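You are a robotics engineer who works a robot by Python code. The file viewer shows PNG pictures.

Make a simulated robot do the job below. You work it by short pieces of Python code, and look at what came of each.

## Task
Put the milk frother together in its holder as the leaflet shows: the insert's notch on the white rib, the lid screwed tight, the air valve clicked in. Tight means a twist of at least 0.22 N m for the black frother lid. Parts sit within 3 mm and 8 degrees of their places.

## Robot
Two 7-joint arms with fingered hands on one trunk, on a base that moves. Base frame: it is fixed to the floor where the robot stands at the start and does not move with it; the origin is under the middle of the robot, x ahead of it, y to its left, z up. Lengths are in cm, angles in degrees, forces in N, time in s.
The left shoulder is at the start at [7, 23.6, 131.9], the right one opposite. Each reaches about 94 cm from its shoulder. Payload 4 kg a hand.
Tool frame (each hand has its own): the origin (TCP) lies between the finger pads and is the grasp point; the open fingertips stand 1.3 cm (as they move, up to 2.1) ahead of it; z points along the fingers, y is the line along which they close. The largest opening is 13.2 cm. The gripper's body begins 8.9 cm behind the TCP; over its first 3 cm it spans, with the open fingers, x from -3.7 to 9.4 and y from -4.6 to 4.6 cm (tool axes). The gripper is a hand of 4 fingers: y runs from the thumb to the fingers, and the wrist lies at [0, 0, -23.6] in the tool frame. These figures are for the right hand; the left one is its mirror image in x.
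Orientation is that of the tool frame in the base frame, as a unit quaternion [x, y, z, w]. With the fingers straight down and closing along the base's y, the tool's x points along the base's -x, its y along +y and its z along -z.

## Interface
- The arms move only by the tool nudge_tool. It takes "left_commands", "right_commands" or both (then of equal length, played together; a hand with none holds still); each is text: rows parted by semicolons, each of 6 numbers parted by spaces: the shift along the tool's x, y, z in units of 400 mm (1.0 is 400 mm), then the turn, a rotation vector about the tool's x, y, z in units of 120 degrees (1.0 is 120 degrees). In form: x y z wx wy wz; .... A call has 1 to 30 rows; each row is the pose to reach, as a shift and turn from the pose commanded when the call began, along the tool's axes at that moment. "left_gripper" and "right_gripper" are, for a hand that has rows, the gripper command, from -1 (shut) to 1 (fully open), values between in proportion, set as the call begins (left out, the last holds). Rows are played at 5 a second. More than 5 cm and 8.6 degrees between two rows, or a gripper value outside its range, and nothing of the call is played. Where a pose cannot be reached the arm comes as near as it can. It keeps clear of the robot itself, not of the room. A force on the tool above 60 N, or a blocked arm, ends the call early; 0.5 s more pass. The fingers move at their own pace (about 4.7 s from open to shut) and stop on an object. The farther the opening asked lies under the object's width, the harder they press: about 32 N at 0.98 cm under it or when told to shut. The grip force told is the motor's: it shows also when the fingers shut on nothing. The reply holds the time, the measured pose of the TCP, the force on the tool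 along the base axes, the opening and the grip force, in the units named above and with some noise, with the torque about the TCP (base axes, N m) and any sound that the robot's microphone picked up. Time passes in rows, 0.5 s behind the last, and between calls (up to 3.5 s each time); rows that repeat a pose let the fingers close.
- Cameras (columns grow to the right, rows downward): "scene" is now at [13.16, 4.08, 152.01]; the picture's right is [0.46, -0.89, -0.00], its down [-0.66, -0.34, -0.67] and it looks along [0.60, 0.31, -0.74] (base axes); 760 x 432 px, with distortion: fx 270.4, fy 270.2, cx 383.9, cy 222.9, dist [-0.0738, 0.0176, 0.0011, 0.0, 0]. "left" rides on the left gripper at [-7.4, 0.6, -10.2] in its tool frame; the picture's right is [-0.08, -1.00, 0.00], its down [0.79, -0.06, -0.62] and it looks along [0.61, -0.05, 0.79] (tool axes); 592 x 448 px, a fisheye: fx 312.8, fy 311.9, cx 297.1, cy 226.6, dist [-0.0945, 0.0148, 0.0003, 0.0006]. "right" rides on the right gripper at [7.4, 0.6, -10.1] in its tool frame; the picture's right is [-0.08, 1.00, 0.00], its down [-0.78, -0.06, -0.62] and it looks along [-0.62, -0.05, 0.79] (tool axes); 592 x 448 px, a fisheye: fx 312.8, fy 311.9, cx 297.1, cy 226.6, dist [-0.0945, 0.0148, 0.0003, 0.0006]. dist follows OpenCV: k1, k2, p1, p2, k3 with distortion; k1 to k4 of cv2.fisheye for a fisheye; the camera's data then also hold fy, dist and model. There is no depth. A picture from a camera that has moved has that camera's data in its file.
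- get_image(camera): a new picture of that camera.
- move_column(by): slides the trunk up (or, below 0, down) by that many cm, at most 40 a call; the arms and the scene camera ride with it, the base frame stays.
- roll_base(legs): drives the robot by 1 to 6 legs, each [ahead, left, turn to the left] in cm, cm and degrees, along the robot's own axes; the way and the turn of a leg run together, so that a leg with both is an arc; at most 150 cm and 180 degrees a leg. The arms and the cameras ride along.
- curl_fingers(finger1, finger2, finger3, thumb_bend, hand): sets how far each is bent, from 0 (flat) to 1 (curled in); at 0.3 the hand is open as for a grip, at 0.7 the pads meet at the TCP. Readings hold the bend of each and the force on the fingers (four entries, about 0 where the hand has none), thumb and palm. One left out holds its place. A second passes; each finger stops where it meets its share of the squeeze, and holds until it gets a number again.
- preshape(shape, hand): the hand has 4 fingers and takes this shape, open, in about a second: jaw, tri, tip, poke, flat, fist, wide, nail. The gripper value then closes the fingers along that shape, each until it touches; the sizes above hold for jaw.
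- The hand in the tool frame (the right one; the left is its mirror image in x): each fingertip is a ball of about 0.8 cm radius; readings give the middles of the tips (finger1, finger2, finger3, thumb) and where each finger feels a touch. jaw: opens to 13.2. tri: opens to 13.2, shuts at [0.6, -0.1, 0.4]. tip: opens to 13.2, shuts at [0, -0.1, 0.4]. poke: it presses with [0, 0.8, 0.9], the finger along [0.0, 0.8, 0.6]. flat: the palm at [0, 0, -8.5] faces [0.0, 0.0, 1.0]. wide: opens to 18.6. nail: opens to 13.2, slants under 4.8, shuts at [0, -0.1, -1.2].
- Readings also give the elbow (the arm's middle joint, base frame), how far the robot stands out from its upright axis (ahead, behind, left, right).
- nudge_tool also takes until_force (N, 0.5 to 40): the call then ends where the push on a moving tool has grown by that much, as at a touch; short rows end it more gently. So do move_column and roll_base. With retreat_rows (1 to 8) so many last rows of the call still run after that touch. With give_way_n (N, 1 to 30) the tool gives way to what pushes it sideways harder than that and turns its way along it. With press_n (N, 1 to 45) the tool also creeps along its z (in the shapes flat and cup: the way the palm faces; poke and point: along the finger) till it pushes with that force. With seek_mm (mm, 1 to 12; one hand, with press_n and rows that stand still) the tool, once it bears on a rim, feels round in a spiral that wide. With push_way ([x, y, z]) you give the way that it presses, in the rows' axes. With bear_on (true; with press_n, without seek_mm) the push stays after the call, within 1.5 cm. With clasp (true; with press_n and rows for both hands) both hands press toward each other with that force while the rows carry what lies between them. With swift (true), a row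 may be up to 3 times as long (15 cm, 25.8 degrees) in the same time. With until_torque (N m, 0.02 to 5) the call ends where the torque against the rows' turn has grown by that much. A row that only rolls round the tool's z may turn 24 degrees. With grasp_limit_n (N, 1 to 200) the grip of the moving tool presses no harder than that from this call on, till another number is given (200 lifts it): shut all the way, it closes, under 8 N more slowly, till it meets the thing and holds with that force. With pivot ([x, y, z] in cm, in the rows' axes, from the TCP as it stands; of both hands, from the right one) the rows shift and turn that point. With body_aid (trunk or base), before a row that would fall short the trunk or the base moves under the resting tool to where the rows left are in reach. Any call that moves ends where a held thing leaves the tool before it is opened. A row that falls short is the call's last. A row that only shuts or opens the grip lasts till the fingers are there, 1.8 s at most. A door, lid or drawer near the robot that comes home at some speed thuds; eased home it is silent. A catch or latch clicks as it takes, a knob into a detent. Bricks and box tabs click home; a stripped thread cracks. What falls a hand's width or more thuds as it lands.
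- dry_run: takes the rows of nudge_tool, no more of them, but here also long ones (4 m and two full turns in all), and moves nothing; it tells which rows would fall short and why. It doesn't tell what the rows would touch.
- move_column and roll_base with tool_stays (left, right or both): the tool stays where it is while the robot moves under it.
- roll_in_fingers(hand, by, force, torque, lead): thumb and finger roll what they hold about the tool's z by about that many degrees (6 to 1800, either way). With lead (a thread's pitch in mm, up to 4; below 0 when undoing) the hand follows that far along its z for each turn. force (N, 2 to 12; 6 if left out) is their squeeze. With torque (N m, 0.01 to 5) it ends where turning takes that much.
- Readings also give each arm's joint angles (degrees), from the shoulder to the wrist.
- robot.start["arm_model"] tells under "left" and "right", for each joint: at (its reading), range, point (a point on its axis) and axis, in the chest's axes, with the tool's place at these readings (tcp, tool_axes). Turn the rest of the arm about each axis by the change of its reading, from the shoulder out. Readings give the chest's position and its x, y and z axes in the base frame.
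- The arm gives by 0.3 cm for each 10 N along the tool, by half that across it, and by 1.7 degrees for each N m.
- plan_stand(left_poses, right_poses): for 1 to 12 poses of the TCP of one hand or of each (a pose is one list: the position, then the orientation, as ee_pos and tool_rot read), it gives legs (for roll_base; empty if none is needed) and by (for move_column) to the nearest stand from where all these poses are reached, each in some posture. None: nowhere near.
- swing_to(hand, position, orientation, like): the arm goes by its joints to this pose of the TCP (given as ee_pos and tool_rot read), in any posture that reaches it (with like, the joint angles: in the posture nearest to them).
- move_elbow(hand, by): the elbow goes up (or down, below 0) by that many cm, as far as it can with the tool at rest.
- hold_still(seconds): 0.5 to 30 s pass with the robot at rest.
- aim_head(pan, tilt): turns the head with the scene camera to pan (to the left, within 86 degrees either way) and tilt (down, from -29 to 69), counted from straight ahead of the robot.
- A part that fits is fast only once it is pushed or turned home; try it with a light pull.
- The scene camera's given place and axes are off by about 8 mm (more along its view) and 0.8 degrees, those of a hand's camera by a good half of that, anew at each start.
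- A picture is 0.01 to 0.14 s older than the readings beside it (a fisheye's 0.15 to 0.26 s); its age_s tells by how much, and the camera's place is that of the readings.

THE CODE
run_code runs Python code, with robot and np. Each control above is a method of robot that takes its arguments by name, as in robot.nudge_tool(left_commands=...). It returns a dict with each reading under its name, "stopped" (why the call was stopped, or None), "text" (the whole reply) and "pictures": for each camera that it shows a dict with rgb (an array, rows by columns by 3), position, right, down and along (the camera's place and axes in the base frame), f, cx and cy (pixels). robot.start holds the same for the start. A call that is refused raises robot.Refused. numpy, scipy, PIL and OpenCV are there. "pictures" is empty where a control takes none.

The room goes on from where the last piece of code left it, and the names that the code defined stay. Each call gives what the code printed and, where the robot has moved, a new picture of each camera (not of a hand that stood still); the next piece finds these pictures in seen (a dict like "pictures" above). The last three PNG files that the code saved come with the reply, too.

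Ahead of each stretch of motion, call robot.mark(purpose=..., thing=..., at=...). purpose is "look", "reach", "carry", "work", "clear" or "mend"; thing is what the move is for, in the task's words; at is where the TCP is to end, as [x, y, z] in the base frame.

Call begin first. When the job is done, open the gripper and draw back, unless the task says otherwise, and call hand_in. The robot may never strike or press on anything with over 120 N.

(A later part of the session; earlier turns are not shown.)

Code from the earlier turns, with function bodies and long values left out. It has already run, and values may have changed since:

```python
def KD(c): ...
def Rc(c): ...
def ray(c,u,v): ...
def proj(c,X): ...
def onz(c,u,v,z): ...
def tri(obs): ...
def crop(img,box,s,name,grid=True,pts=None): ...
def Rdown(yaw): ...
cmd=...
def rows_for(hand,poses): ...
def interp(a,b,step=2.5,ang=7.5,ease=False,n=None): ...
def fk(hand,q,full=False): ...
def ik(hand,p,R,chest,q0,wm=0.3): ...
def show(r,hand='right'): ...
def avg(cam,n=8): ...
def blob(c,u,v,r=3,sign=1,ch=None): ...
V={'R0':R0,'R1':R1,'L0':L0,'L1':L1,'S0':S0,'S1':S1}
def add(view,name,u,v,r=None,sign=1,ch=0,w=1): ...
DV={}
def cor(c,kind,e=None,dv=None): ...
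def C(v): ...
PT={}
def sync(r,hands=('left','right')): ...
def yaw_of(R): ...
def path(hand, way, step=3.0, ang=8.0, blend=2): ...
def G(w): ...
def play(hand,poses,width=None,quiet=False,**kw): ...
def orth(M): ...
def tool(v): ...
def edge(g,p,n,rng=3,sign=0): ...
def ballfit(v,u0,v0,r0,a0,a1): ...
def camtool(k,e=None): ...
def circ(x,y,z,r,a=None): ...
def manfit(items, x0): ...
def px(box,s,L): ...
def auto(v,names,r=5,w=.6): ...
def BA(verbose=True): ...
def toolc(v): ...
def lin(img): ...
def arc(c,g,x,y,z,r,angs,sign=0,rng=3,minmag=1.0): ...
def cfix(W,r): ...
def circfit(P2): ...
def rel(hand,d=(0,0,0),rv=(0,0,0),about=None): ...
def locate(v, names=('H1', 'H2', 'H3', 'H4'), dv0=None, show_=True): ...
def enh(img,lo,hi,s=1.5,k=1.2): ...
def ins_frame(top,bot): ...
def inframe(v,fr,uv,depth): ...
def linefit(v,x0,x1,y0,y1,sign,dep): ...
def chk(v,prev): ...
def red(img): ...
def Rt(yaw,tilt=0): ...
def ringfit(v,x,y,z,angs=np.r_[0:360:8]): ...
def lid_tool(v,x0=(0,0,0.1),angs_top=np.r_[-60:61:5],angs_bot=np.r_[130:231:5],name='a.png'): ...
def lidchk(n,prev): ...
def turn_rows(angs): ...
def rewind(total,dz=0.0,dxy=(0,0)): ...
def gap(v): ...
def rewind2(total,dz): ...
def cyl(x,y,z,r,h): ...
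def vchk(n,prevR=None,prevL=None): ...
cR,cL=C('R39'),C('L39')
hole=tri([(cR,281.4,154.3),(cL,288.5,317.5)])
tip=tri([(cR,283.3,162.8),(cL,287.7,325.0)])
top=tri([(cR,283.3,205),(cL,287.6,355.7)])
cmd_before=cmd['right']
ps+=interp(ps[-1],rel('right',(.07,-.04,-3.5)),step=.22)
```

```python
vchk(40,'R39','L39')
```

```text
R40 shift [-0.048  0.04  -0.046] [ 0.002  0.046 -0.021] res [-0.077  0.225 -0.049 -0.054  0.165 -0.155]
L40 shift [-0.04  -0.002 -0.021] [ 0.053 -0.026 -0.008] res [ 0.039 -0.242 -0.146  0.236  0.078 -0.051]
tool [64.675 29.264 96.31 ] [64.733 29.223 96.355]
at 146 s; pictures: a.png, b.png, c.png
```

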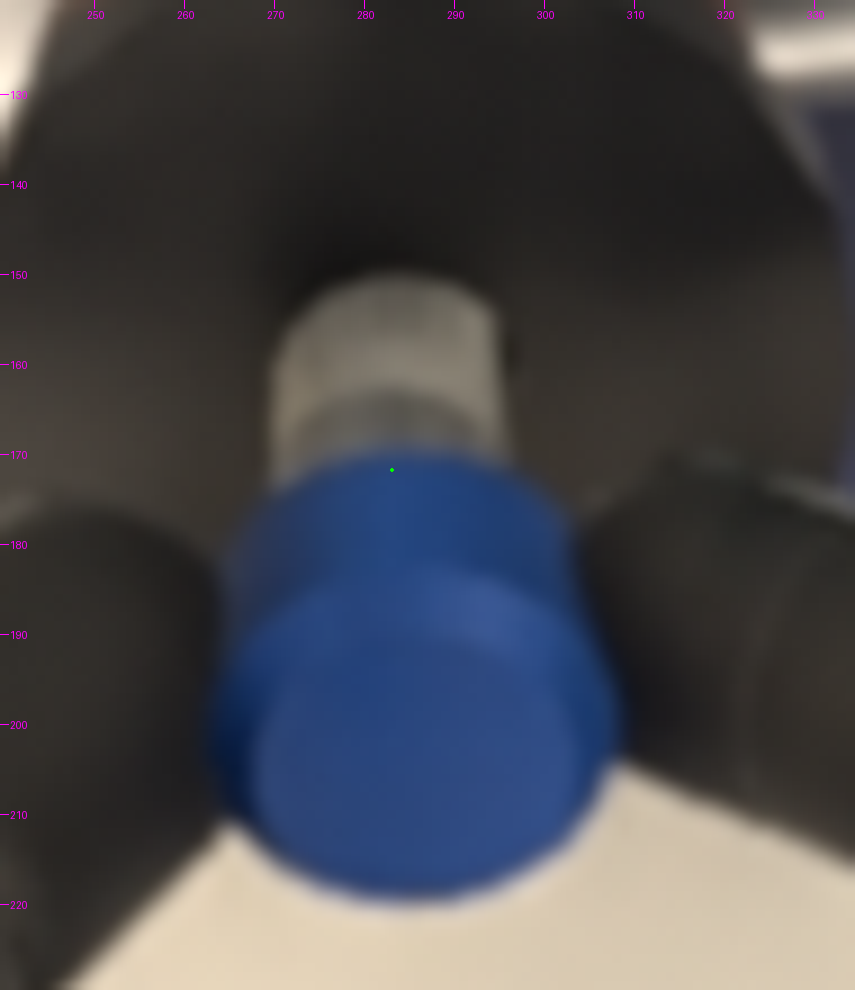

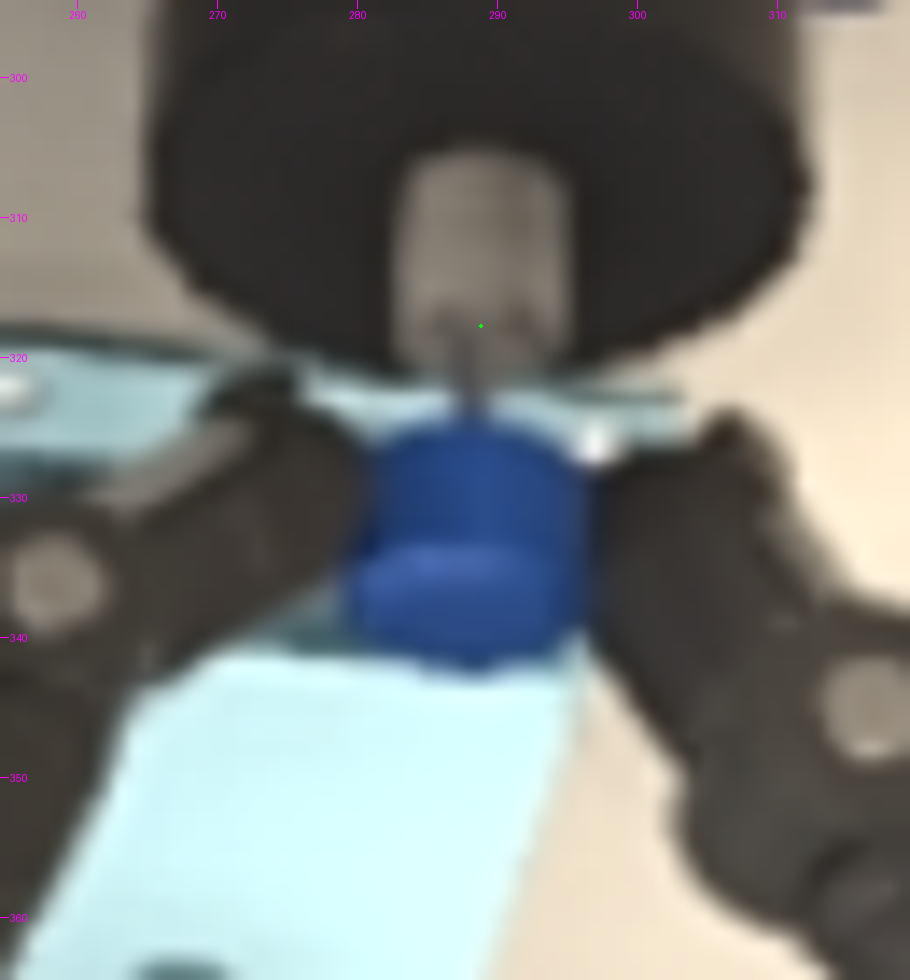

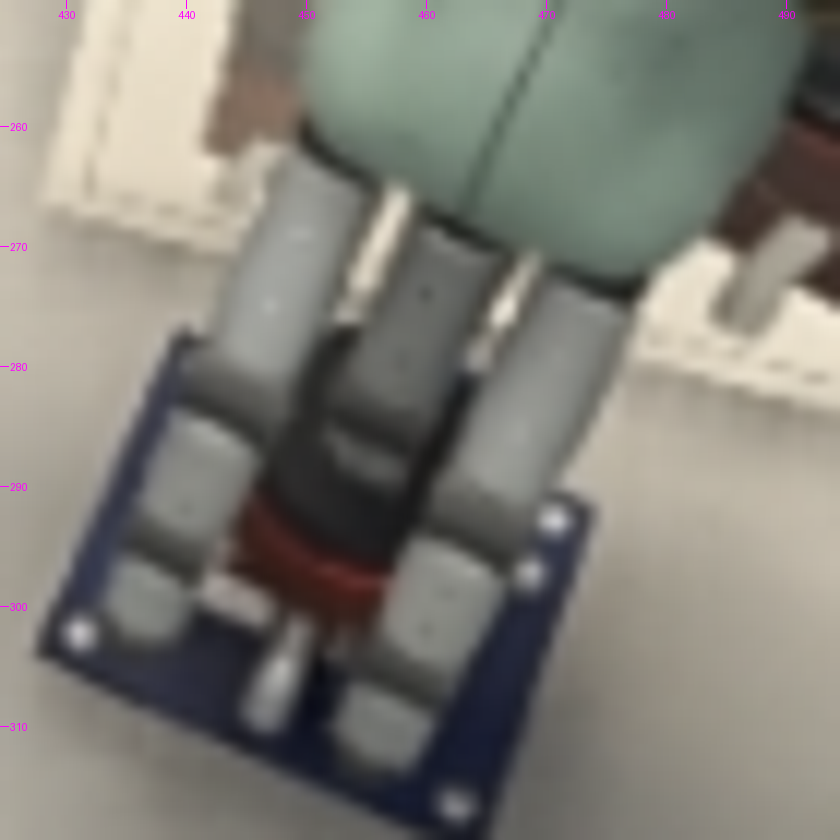

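```python
cmd['right']=(cmd['right'][0],cmd_before[1])
robot.mark(purpose='work',thing='air valve',at=[64.65,29.35,94.8])
ps=[rel('right',(-.04,.02,0)),rel('right',(-.05,.03,-.05))]
ps+=interp(ps[-1],rel('right',(-.05,.03,-2.1)),step=.12)
r=play('right',ps,until_force=18,grasp_limit_n=22); print([l for l in r['text'].split('\n') if 'sound' in l or 'click' in l or 'hear' in l])
```

```text
t 150.2 stopped None
  ee_pos [64.71, 29.36, 94.67]
  tool_rot [-0.676, 0.737, 0.015, -0.015]
  ft_force [-1.5, -0.9, 14.4]
  ft_torque [0.04, 0.05, -0.01]
  width 1.55
  grasp_force 22.5
  finger forces [0.1, 23.0, 0.0, 0.0, 22.8, 0.1]
  fingertips [[2.31, 7.83, 0.26], [0.01, 1.3, 0.47], [-2.27, 7.82, 0.42], [0.05, -1.59, 0.22]]
  joint angles [99.2, 2.1, -115.1, 83.1, -66.6, 14.3, -3.5]
  chest [13.52, 26.93, 132.05] [13.07, 26.62, -0.0]
  yaw 85.05 z axis [ -2.428   0.105 -57.248]
  * right_touch [None, [0.01, 0.82, 0.37], None, [-0.04, -0.88, 0.17]]
  * right joints allow a turn about the tool's z of [180.0, -190.0]
  * heard snap
['heard: snap']
at 150 s; pictures: scene, right
```

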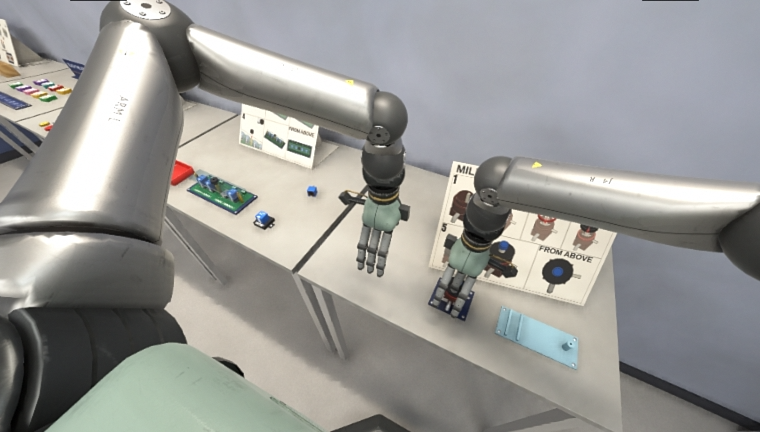

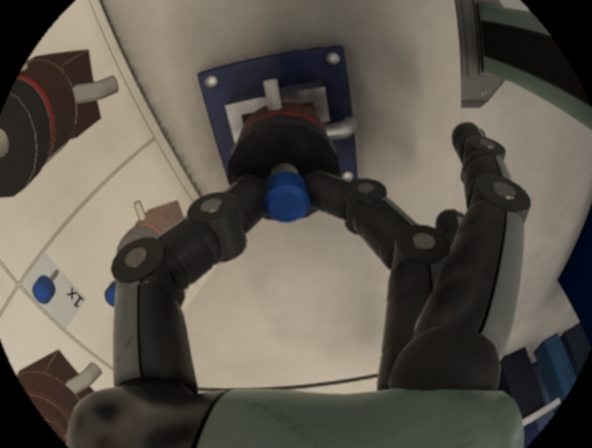

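```python
vchk(41,'R40','L40')
```

```text
R41 shift [-0.076 -0.06  -0.09 ] [ 0.028  0.072 -0.014] res [-0.326  0.204  0.06  -0.207  0.312 -0.032]
L41 shift [ 0.039  0.008 -0.006] [0.068 0.043 0.04 ] res [-0.061 -0.518 -0.156  0.255  0.271  0.107]
tool [64.653 29.367 94.726] [64.745 29.428 94.819]
at 150 s; pictures: a.png, b.png, c.png
```

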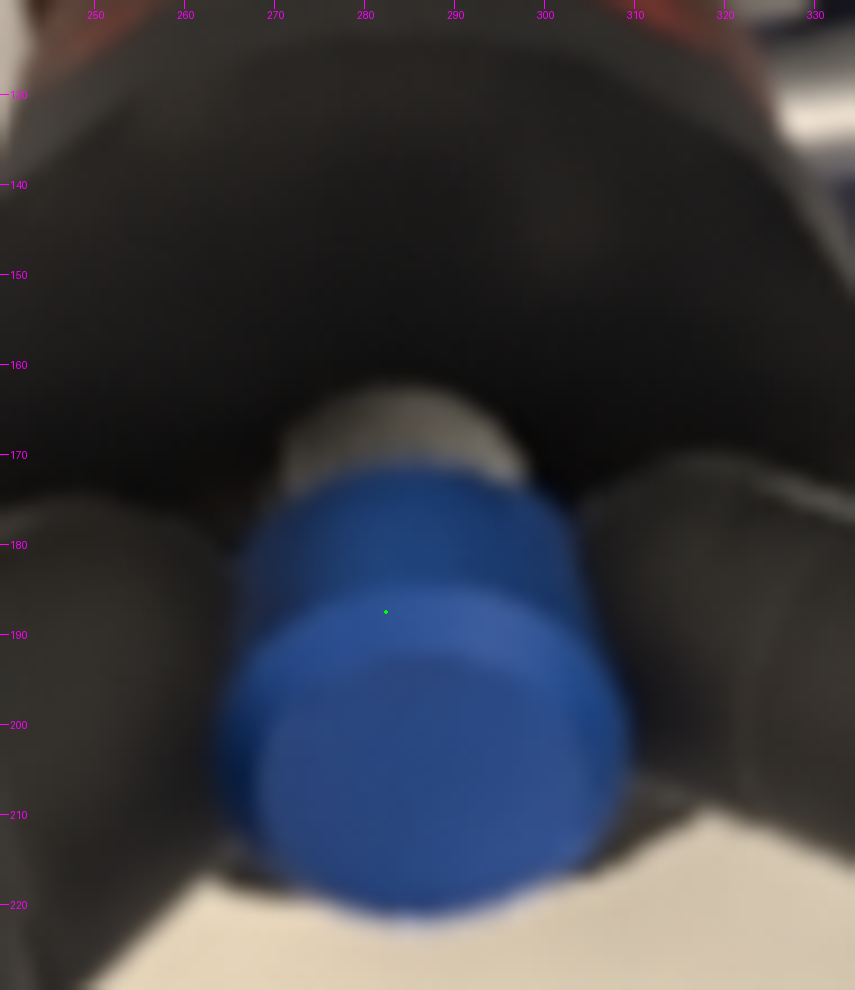

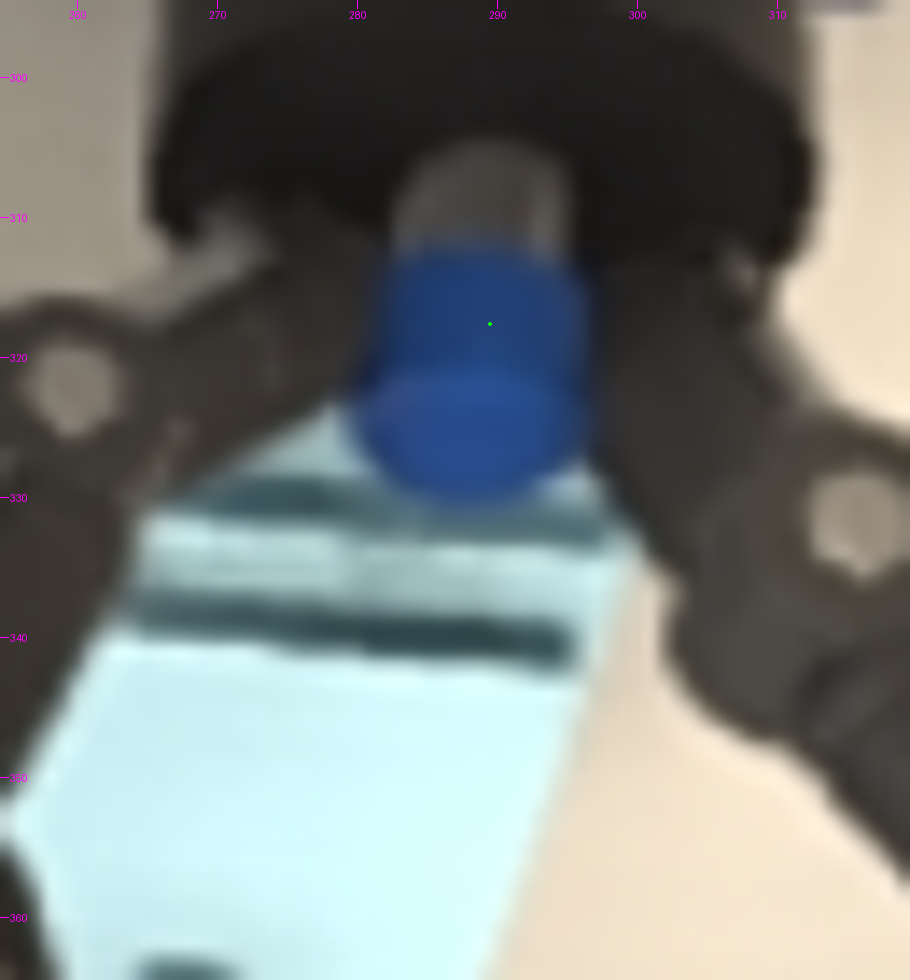

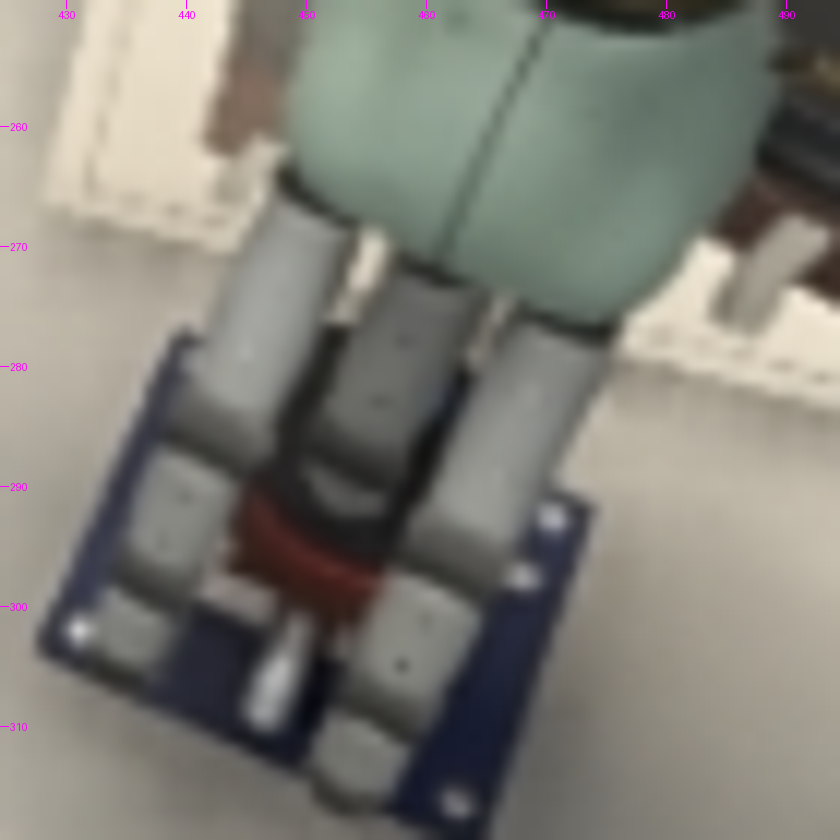

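```python
robot.mark(purpose='work',thing='air valve',at=[64.68,29.36,95.05])
ps=[rel('right',(0,0,z)) for z in (.3,.6,.85,1.0,1.0,1.0)]
r=play('right',ps); print([l for l in r['text'].split('\n') if 'heard' in l])
V['L42']=avg('left',20)
im=np.concatenate([V[k]['rgb'][255:345,255:325] for k in ('L41','L42')],1)
crop(im*1.4,(0,0,140,90),9,'b.png',grid=False)
for k in ('L39','L41','L42'):
    l=lin(V[k]['rgb']); b=l[...,2]-l[...,0]
    print(k,'frame',np.mean([edge(l[...,1],(u,258+(u-268)*.1),(0,1),3,1)[0][1] for u in range(270,312,3)]).round(2),'ring',np.mean([edge(red(V[k]['rgb']),(u,284.5),(0,1),3.5,-1)[0][1] for u in range(284,294)]).round(2),'cap',np.mean([edge(b,(u,313),(0,1),4,1)[0][1] for u in range(286,292)]).round(2))
```

```text
t 152.2 stopped None
  ee_pos [64.66, 29.18, 94.96]
  tool_rot [-0.675, 0.737, 0.016, -0.016]
  ft_force [-0.1, 0.5, 0.1]
  ft_torque [0.0, 0.03, 0.03]
  width 1.53
  grasp_force 21.8
  finger forces [0.0, 21.4, 0.0, 0.0, 21.0, 0.1]
  fingertips [[2.26, 7.68, 0.32], [0.01, 1.3, 0.47], [-2.27, 7.82, 0.42], [0.05, -1.59, 0.22]]
  joint angles [99.7, 2.5, -114.7, 83.8, -67.0, 14.6, -3.4]
  chest [13.61, 26.88, 132.14] [13.07, 26.62, -0.0]
  yaw 84.97 z axis [ -2.591   0.114 -57.241]
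  * left_mean force [-0.13, 0.15, 0.13]
  * right_mean force [-0.42, 0.05, 0.0]
  * right_touch [None, [-0.04, 0.8, 0.44], None, [0.01, -1.03, 0.28]]
  * right joints allow a turn about the tool's z of [180.0, -190.0]
[]
L39 frame 260.54 ring 283.48 cap 315.68
L41 frame 260.45 ring 282.97 cap 312.17
L42 frame 260.56 ring 283.29 cap 314.77
at 152 s; pictures: scene, right, b.png
```

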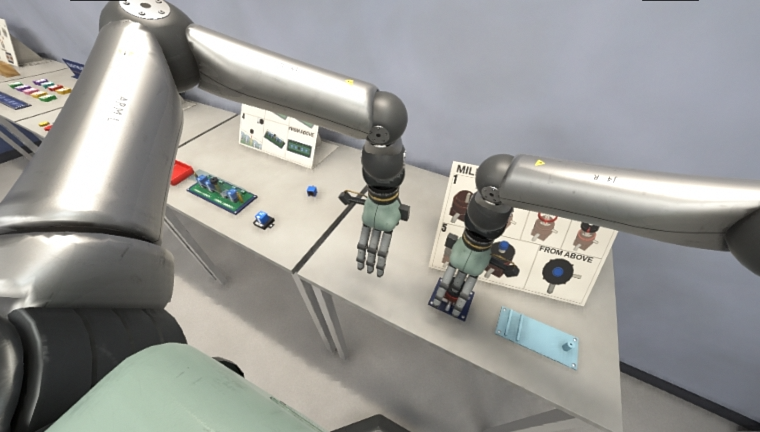

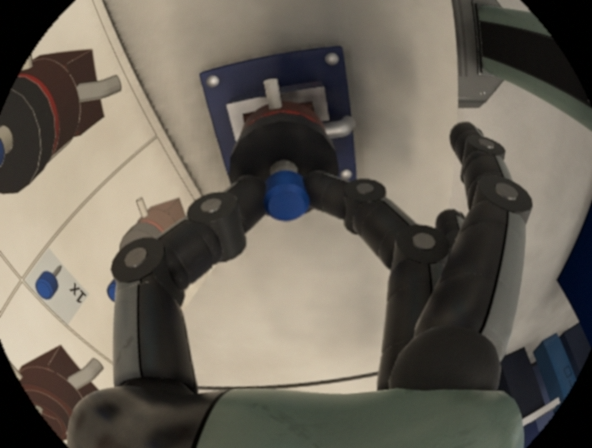

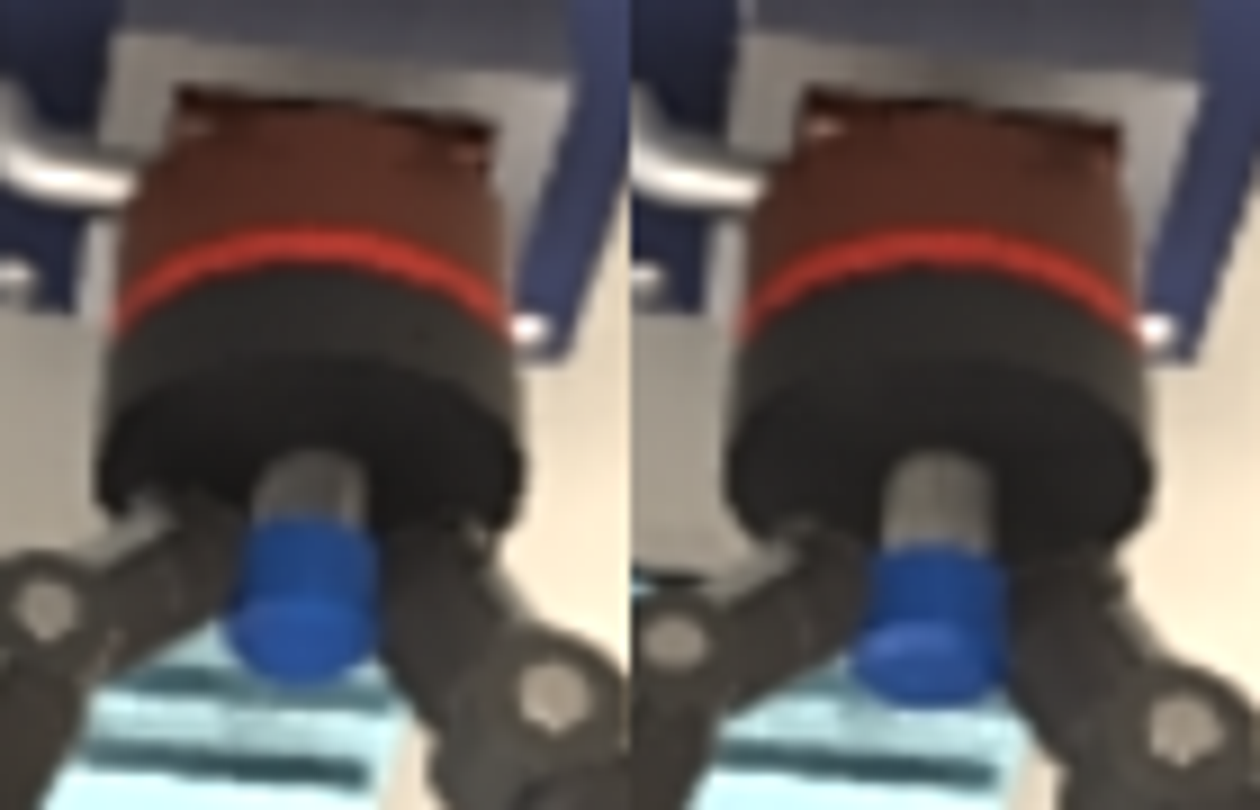

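```python
cL=C('L41'); print([(z,proj(cL,[64.77,29.34+.88,z])[0,1].round(2)) for z in (93.8,94.03,94.3)],proj(cL,[64.77,29.34+.6,94.03])[0])
cmd_before=cmd['right']
ps=[rel('right',(0,0.05,z)) for z in (.17,.34,.5,.5,.5)]
r=play('right',ps,until_force=3); print([l for l in r['text'].split('\n') if 'heard' in l])
V['L43']=avg('left',20); V['R43']=avg('right',12)
im=np.concatenate([V[k]['rgb'][255:345,255:325] for k in ('L42','L43')],1)
crop(im*1.5,(0,0,140,90),9,'b.png',grid=False)
crop(V['R43']['rgb']*1.5,(235,90,340,230),7,'a.png')
```

```text
[(93.8, np.float64(310.9)), (94.03, np.float64(312.71)), (94.3, np.float64(314.84))] [289.936 314.232]
t 153.4 stopped None
  ee_pos [64.58, 29.24, 95.54]
  tool_rot [-0.675, 0.737, 0.016, -0.016]
  ft_force [0.5, -0.7, -1.6]
  ft_torque [0.02, 0.01, 0.02]
  width 1.53
  grasp_force 22.2
  finger forces [0.0, 21.3, 0.1, 0.0, 21.1, 0.0]
  fingertips [[2.26, 7.68, 0.32], [0.01, 1.3, 0.47], [-2.27, 7.82, 0.42], [0.05, -1.59, 0.22]]
  joint angles [100.2, 2.5, -114.3, 84.1, -67.4, 14.8, -3.2]
  chest [13.61, 26.88, 132.15] [13.08, 26.62, -0.0]
  yaw 84.97 z axis [ -2.591   0.114 -57.241]
  * left_mean force [-0.01, 0.12, -0.6]
  * right_mean force [-0.09, -0.11, -0.1]
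  * right_touch [None, [-0.06, 0.74, 0.4], None, [0.04, -1.07, 0.33]]
  * right joints allow a turn about the tool's z of [180.0, -190.0]
[]
at 153 s; pictures: scene, right, b.png, a.png
```

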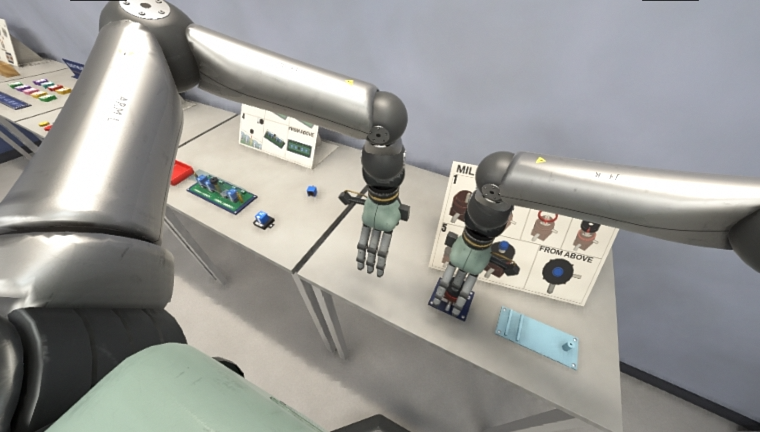

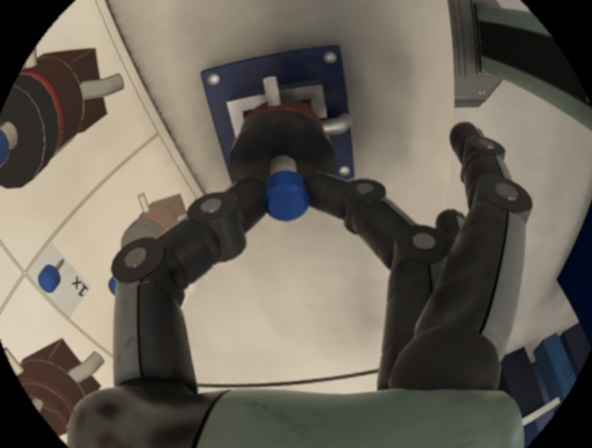

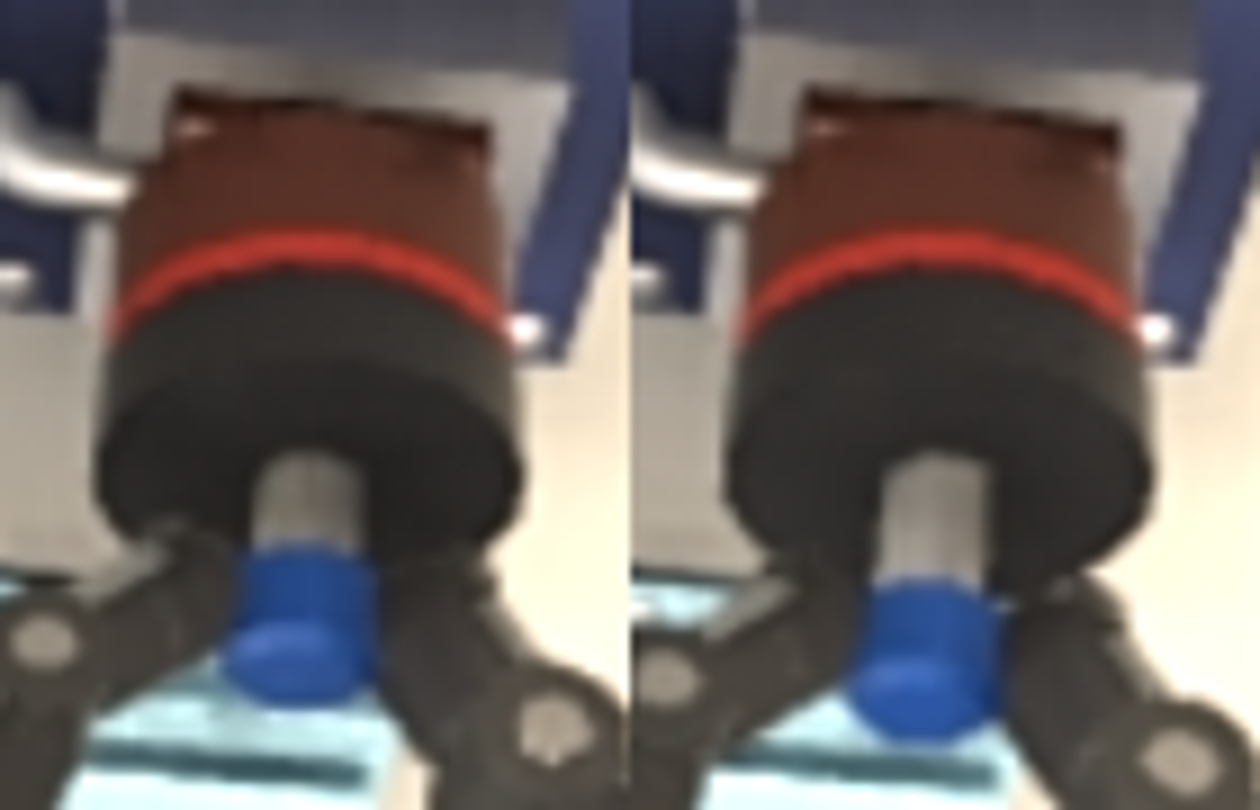

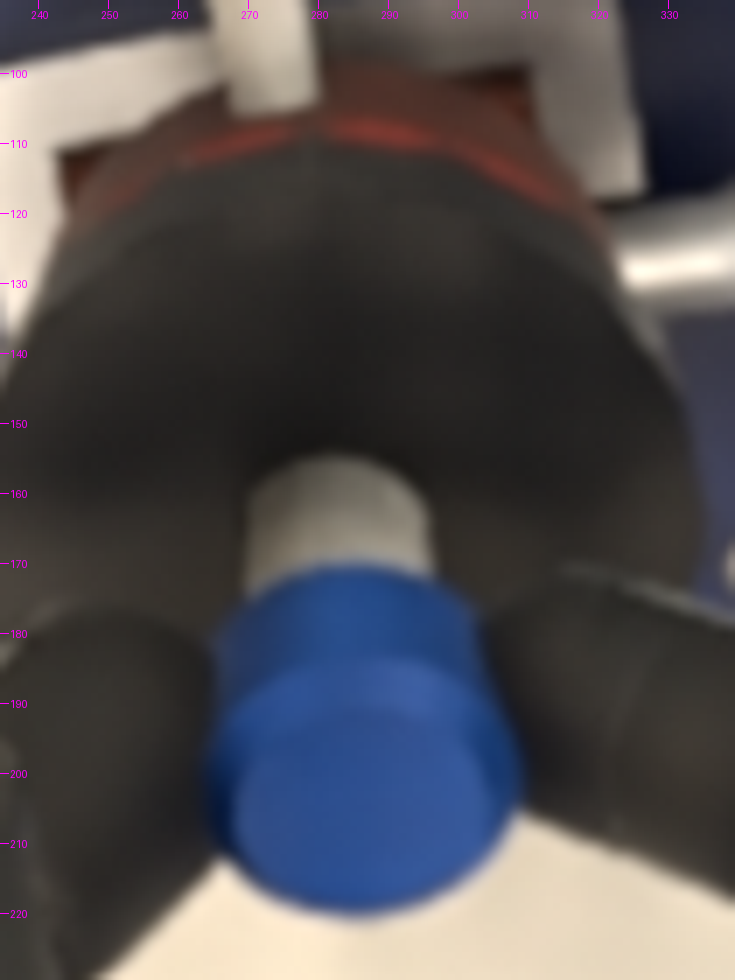

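```python
cmd_before=cmd['right']
robot.mark(purpose='work',thing='air valve',at=[64.66,29.3,94.75])
ps=interp(cmd['right'],rel('right',(.03,.02,-1.0)),step=.2)
r=play('right',ps,until_force=6)
cmd['right']=(cmd['right'][0],cmd_before[1])
if r['right_ee_pos'][2]<94.95:
    robot.mark(purpose='clear',thing='air valve',at=[60,12,104])
    r=play('right',[cmd['right']],width=3.6,quiet=True); print(r['right_width'],r['right_finger forces'])
    ps=path('right',[rel('right',(0,0,3.5)),((60,12,104),Rdown(80))],step=2.0)
    r=play('right',ps+[ps[-1]],width=13.2)
```

```text
t 155.1 stopped None
  ee_pos [64.69, 29.36, 94.68]
  tool_rot [-0.676, 0.737, 0.016, -0.015]
  ft_force [0.2, 0.3, 4.4]
  ft_torque [0.0, 0.0, -0.02]
  width 1.54
  grasp_force 22.0
  finger forces [0.0, 21.1, 0.0, 0.0, 21.7, 0.0]
  fingertips [[2.26, 7.68, 0.32], [0.01, 1.3, 0.47], [-2.27, 7.82, 0.42], [0.05, -1.59, 0.22]]
  joint angles [99.3, 2.3, -114.8, 83.3, -66.9, 14.3, -3.5]
  chest [13.57, 26.87, 132.15] [13.08, 26.62, -0.0]
  yaw 85.06 z axis [ -2.505   0.189 -57.245]
  * right_touch [None, [0.05, 0.78, 0.48], None, [-0.07, -0.98, 0.19]]
  * right joints allow a turn about the tool's z of [180.0, -190.0]
3.67 [0.0, 0.1, 0.0, 0.0, 0.1, 0.1]
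t 160.5 stopped None
  ee_pos [59.98, 11.61, 104.13]
  tool_rot [-0.645, 0.764, 0.004, -0.002]
  ft_force [-0.1, -0.2, 0.0]
  ft_torque [0.0, -0.01, -0.05]
  width 13.19
  grasp_force 0.1
  finger forces [0.0, 0.0, 0.1, 0.0, 0.0, 0.0]
  fingertips [[2.28, 10.25, -1.02], [-0.07, 7.5, 0.46], [-2.36, 10.21, -1.13], [-0.07, -7.61, 0.36]]
  joint angles [115.3, 33.0, -115.9, 116.1, -70.3, 14.2, 0.4]
  chest [13.52, 26.9, 132.18] [13.07, 26.63, -0.0]
  yaw 80.35 z axis [ -0.471   0.202 -57.298]
  * right joints allow a turn about the tool's z of [170.0, -180.0]
at 161 s; pictures: scene, right
```

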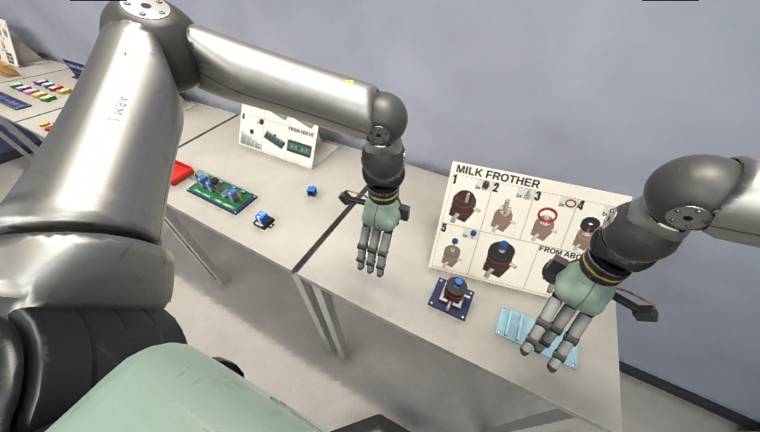

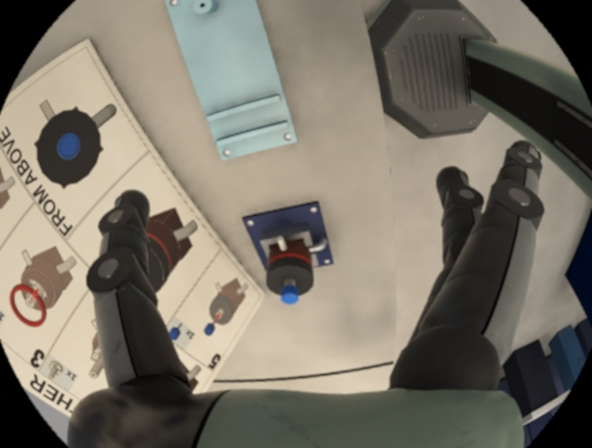

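```python
V['R44']=avg('right',16);V['L44']=avg('left',16);V['S44']=avg('scene',3)
locate('R44',('H1','H2'));locate('L44',('H1','H3','H4'),DV['L41'])
for k,nm in (('R44','a.png'),('L44','b.png')):
    c=C(k); u=proj(c,[64.77,29.33,91])[0].astype(int)
    pts=np.r_[circ(64.77,29.34,94.03,.88,np.r_[0:360:30]),circ(64.77,29.34,95.18,.88,np.r_[0:360:30]),circ(64.77,29.34,92.75,2.54,np.r_[0:360:15])]
    crop(V[k]['rgb']*1.25,(u[0]-50,u[1]-60,u[0]+50,u[1]+50),9,nm,pts=proj(c,pts))
crop(V['S44']['rgb'],(400,150,650,380),4,'c.png')
print(r['right_width'],r['left_width'])
```

```text
R44 shift [-0.053  0.053  0.023] [-0.042  0.062 -0.001] res [0.02  0.02  0.042 0.022]
L44 shift [-0.046 -0.012 -0.006] [ 0.031 -0.032  0.016] res [ 0.044 -0.212 -0.144  0.095  0.066  0.076]
13.19 13.17
at 161 s; pictures: a.png, b.png, c.png
```

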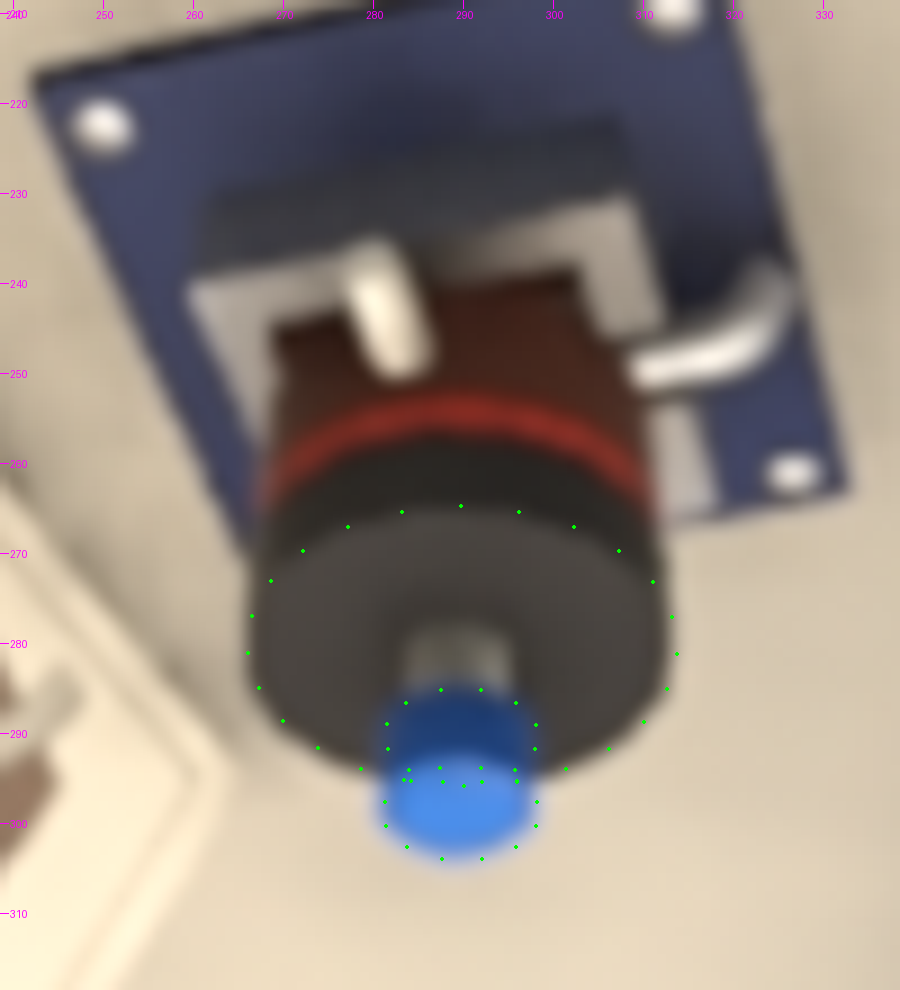

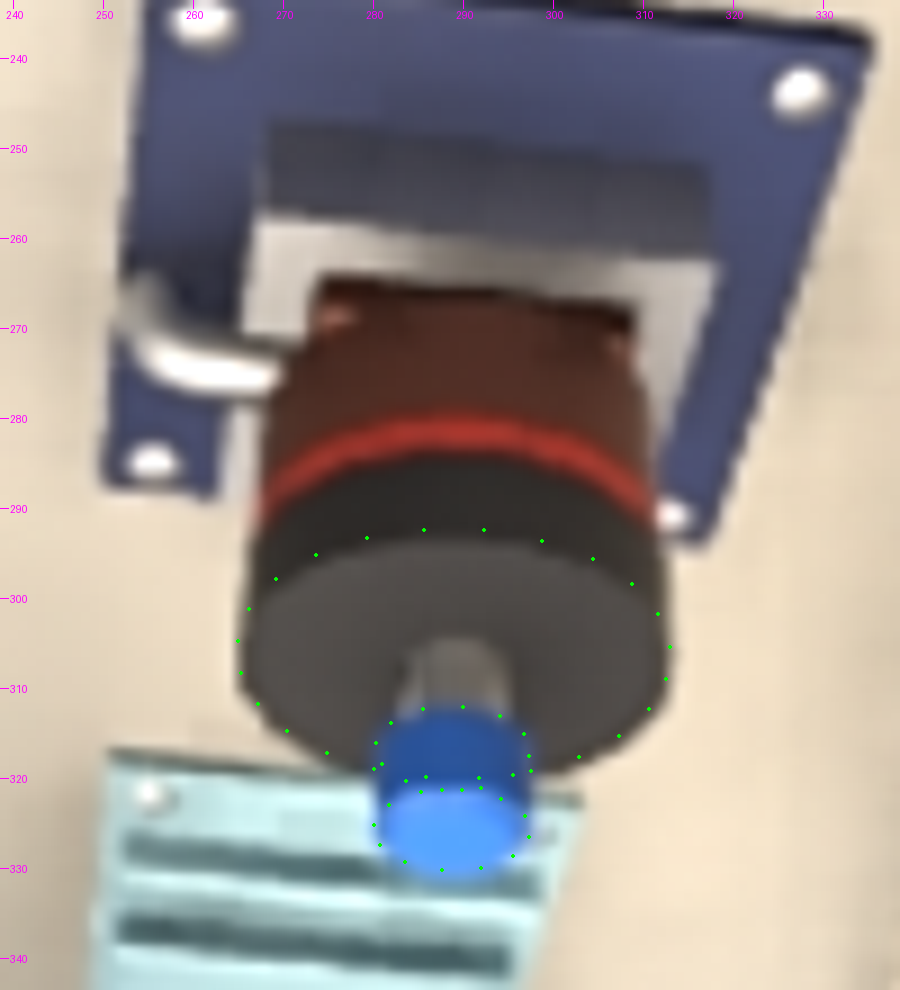

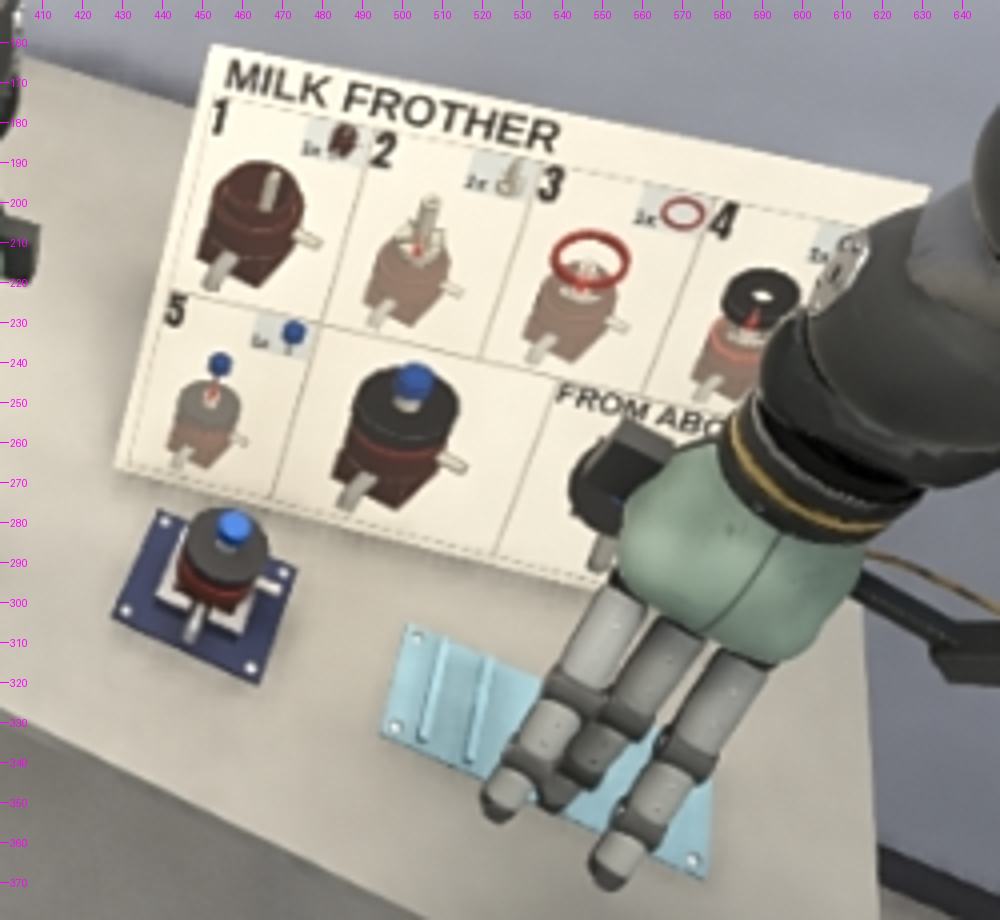

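Request:
hand_in()

```text
Handed in.
```

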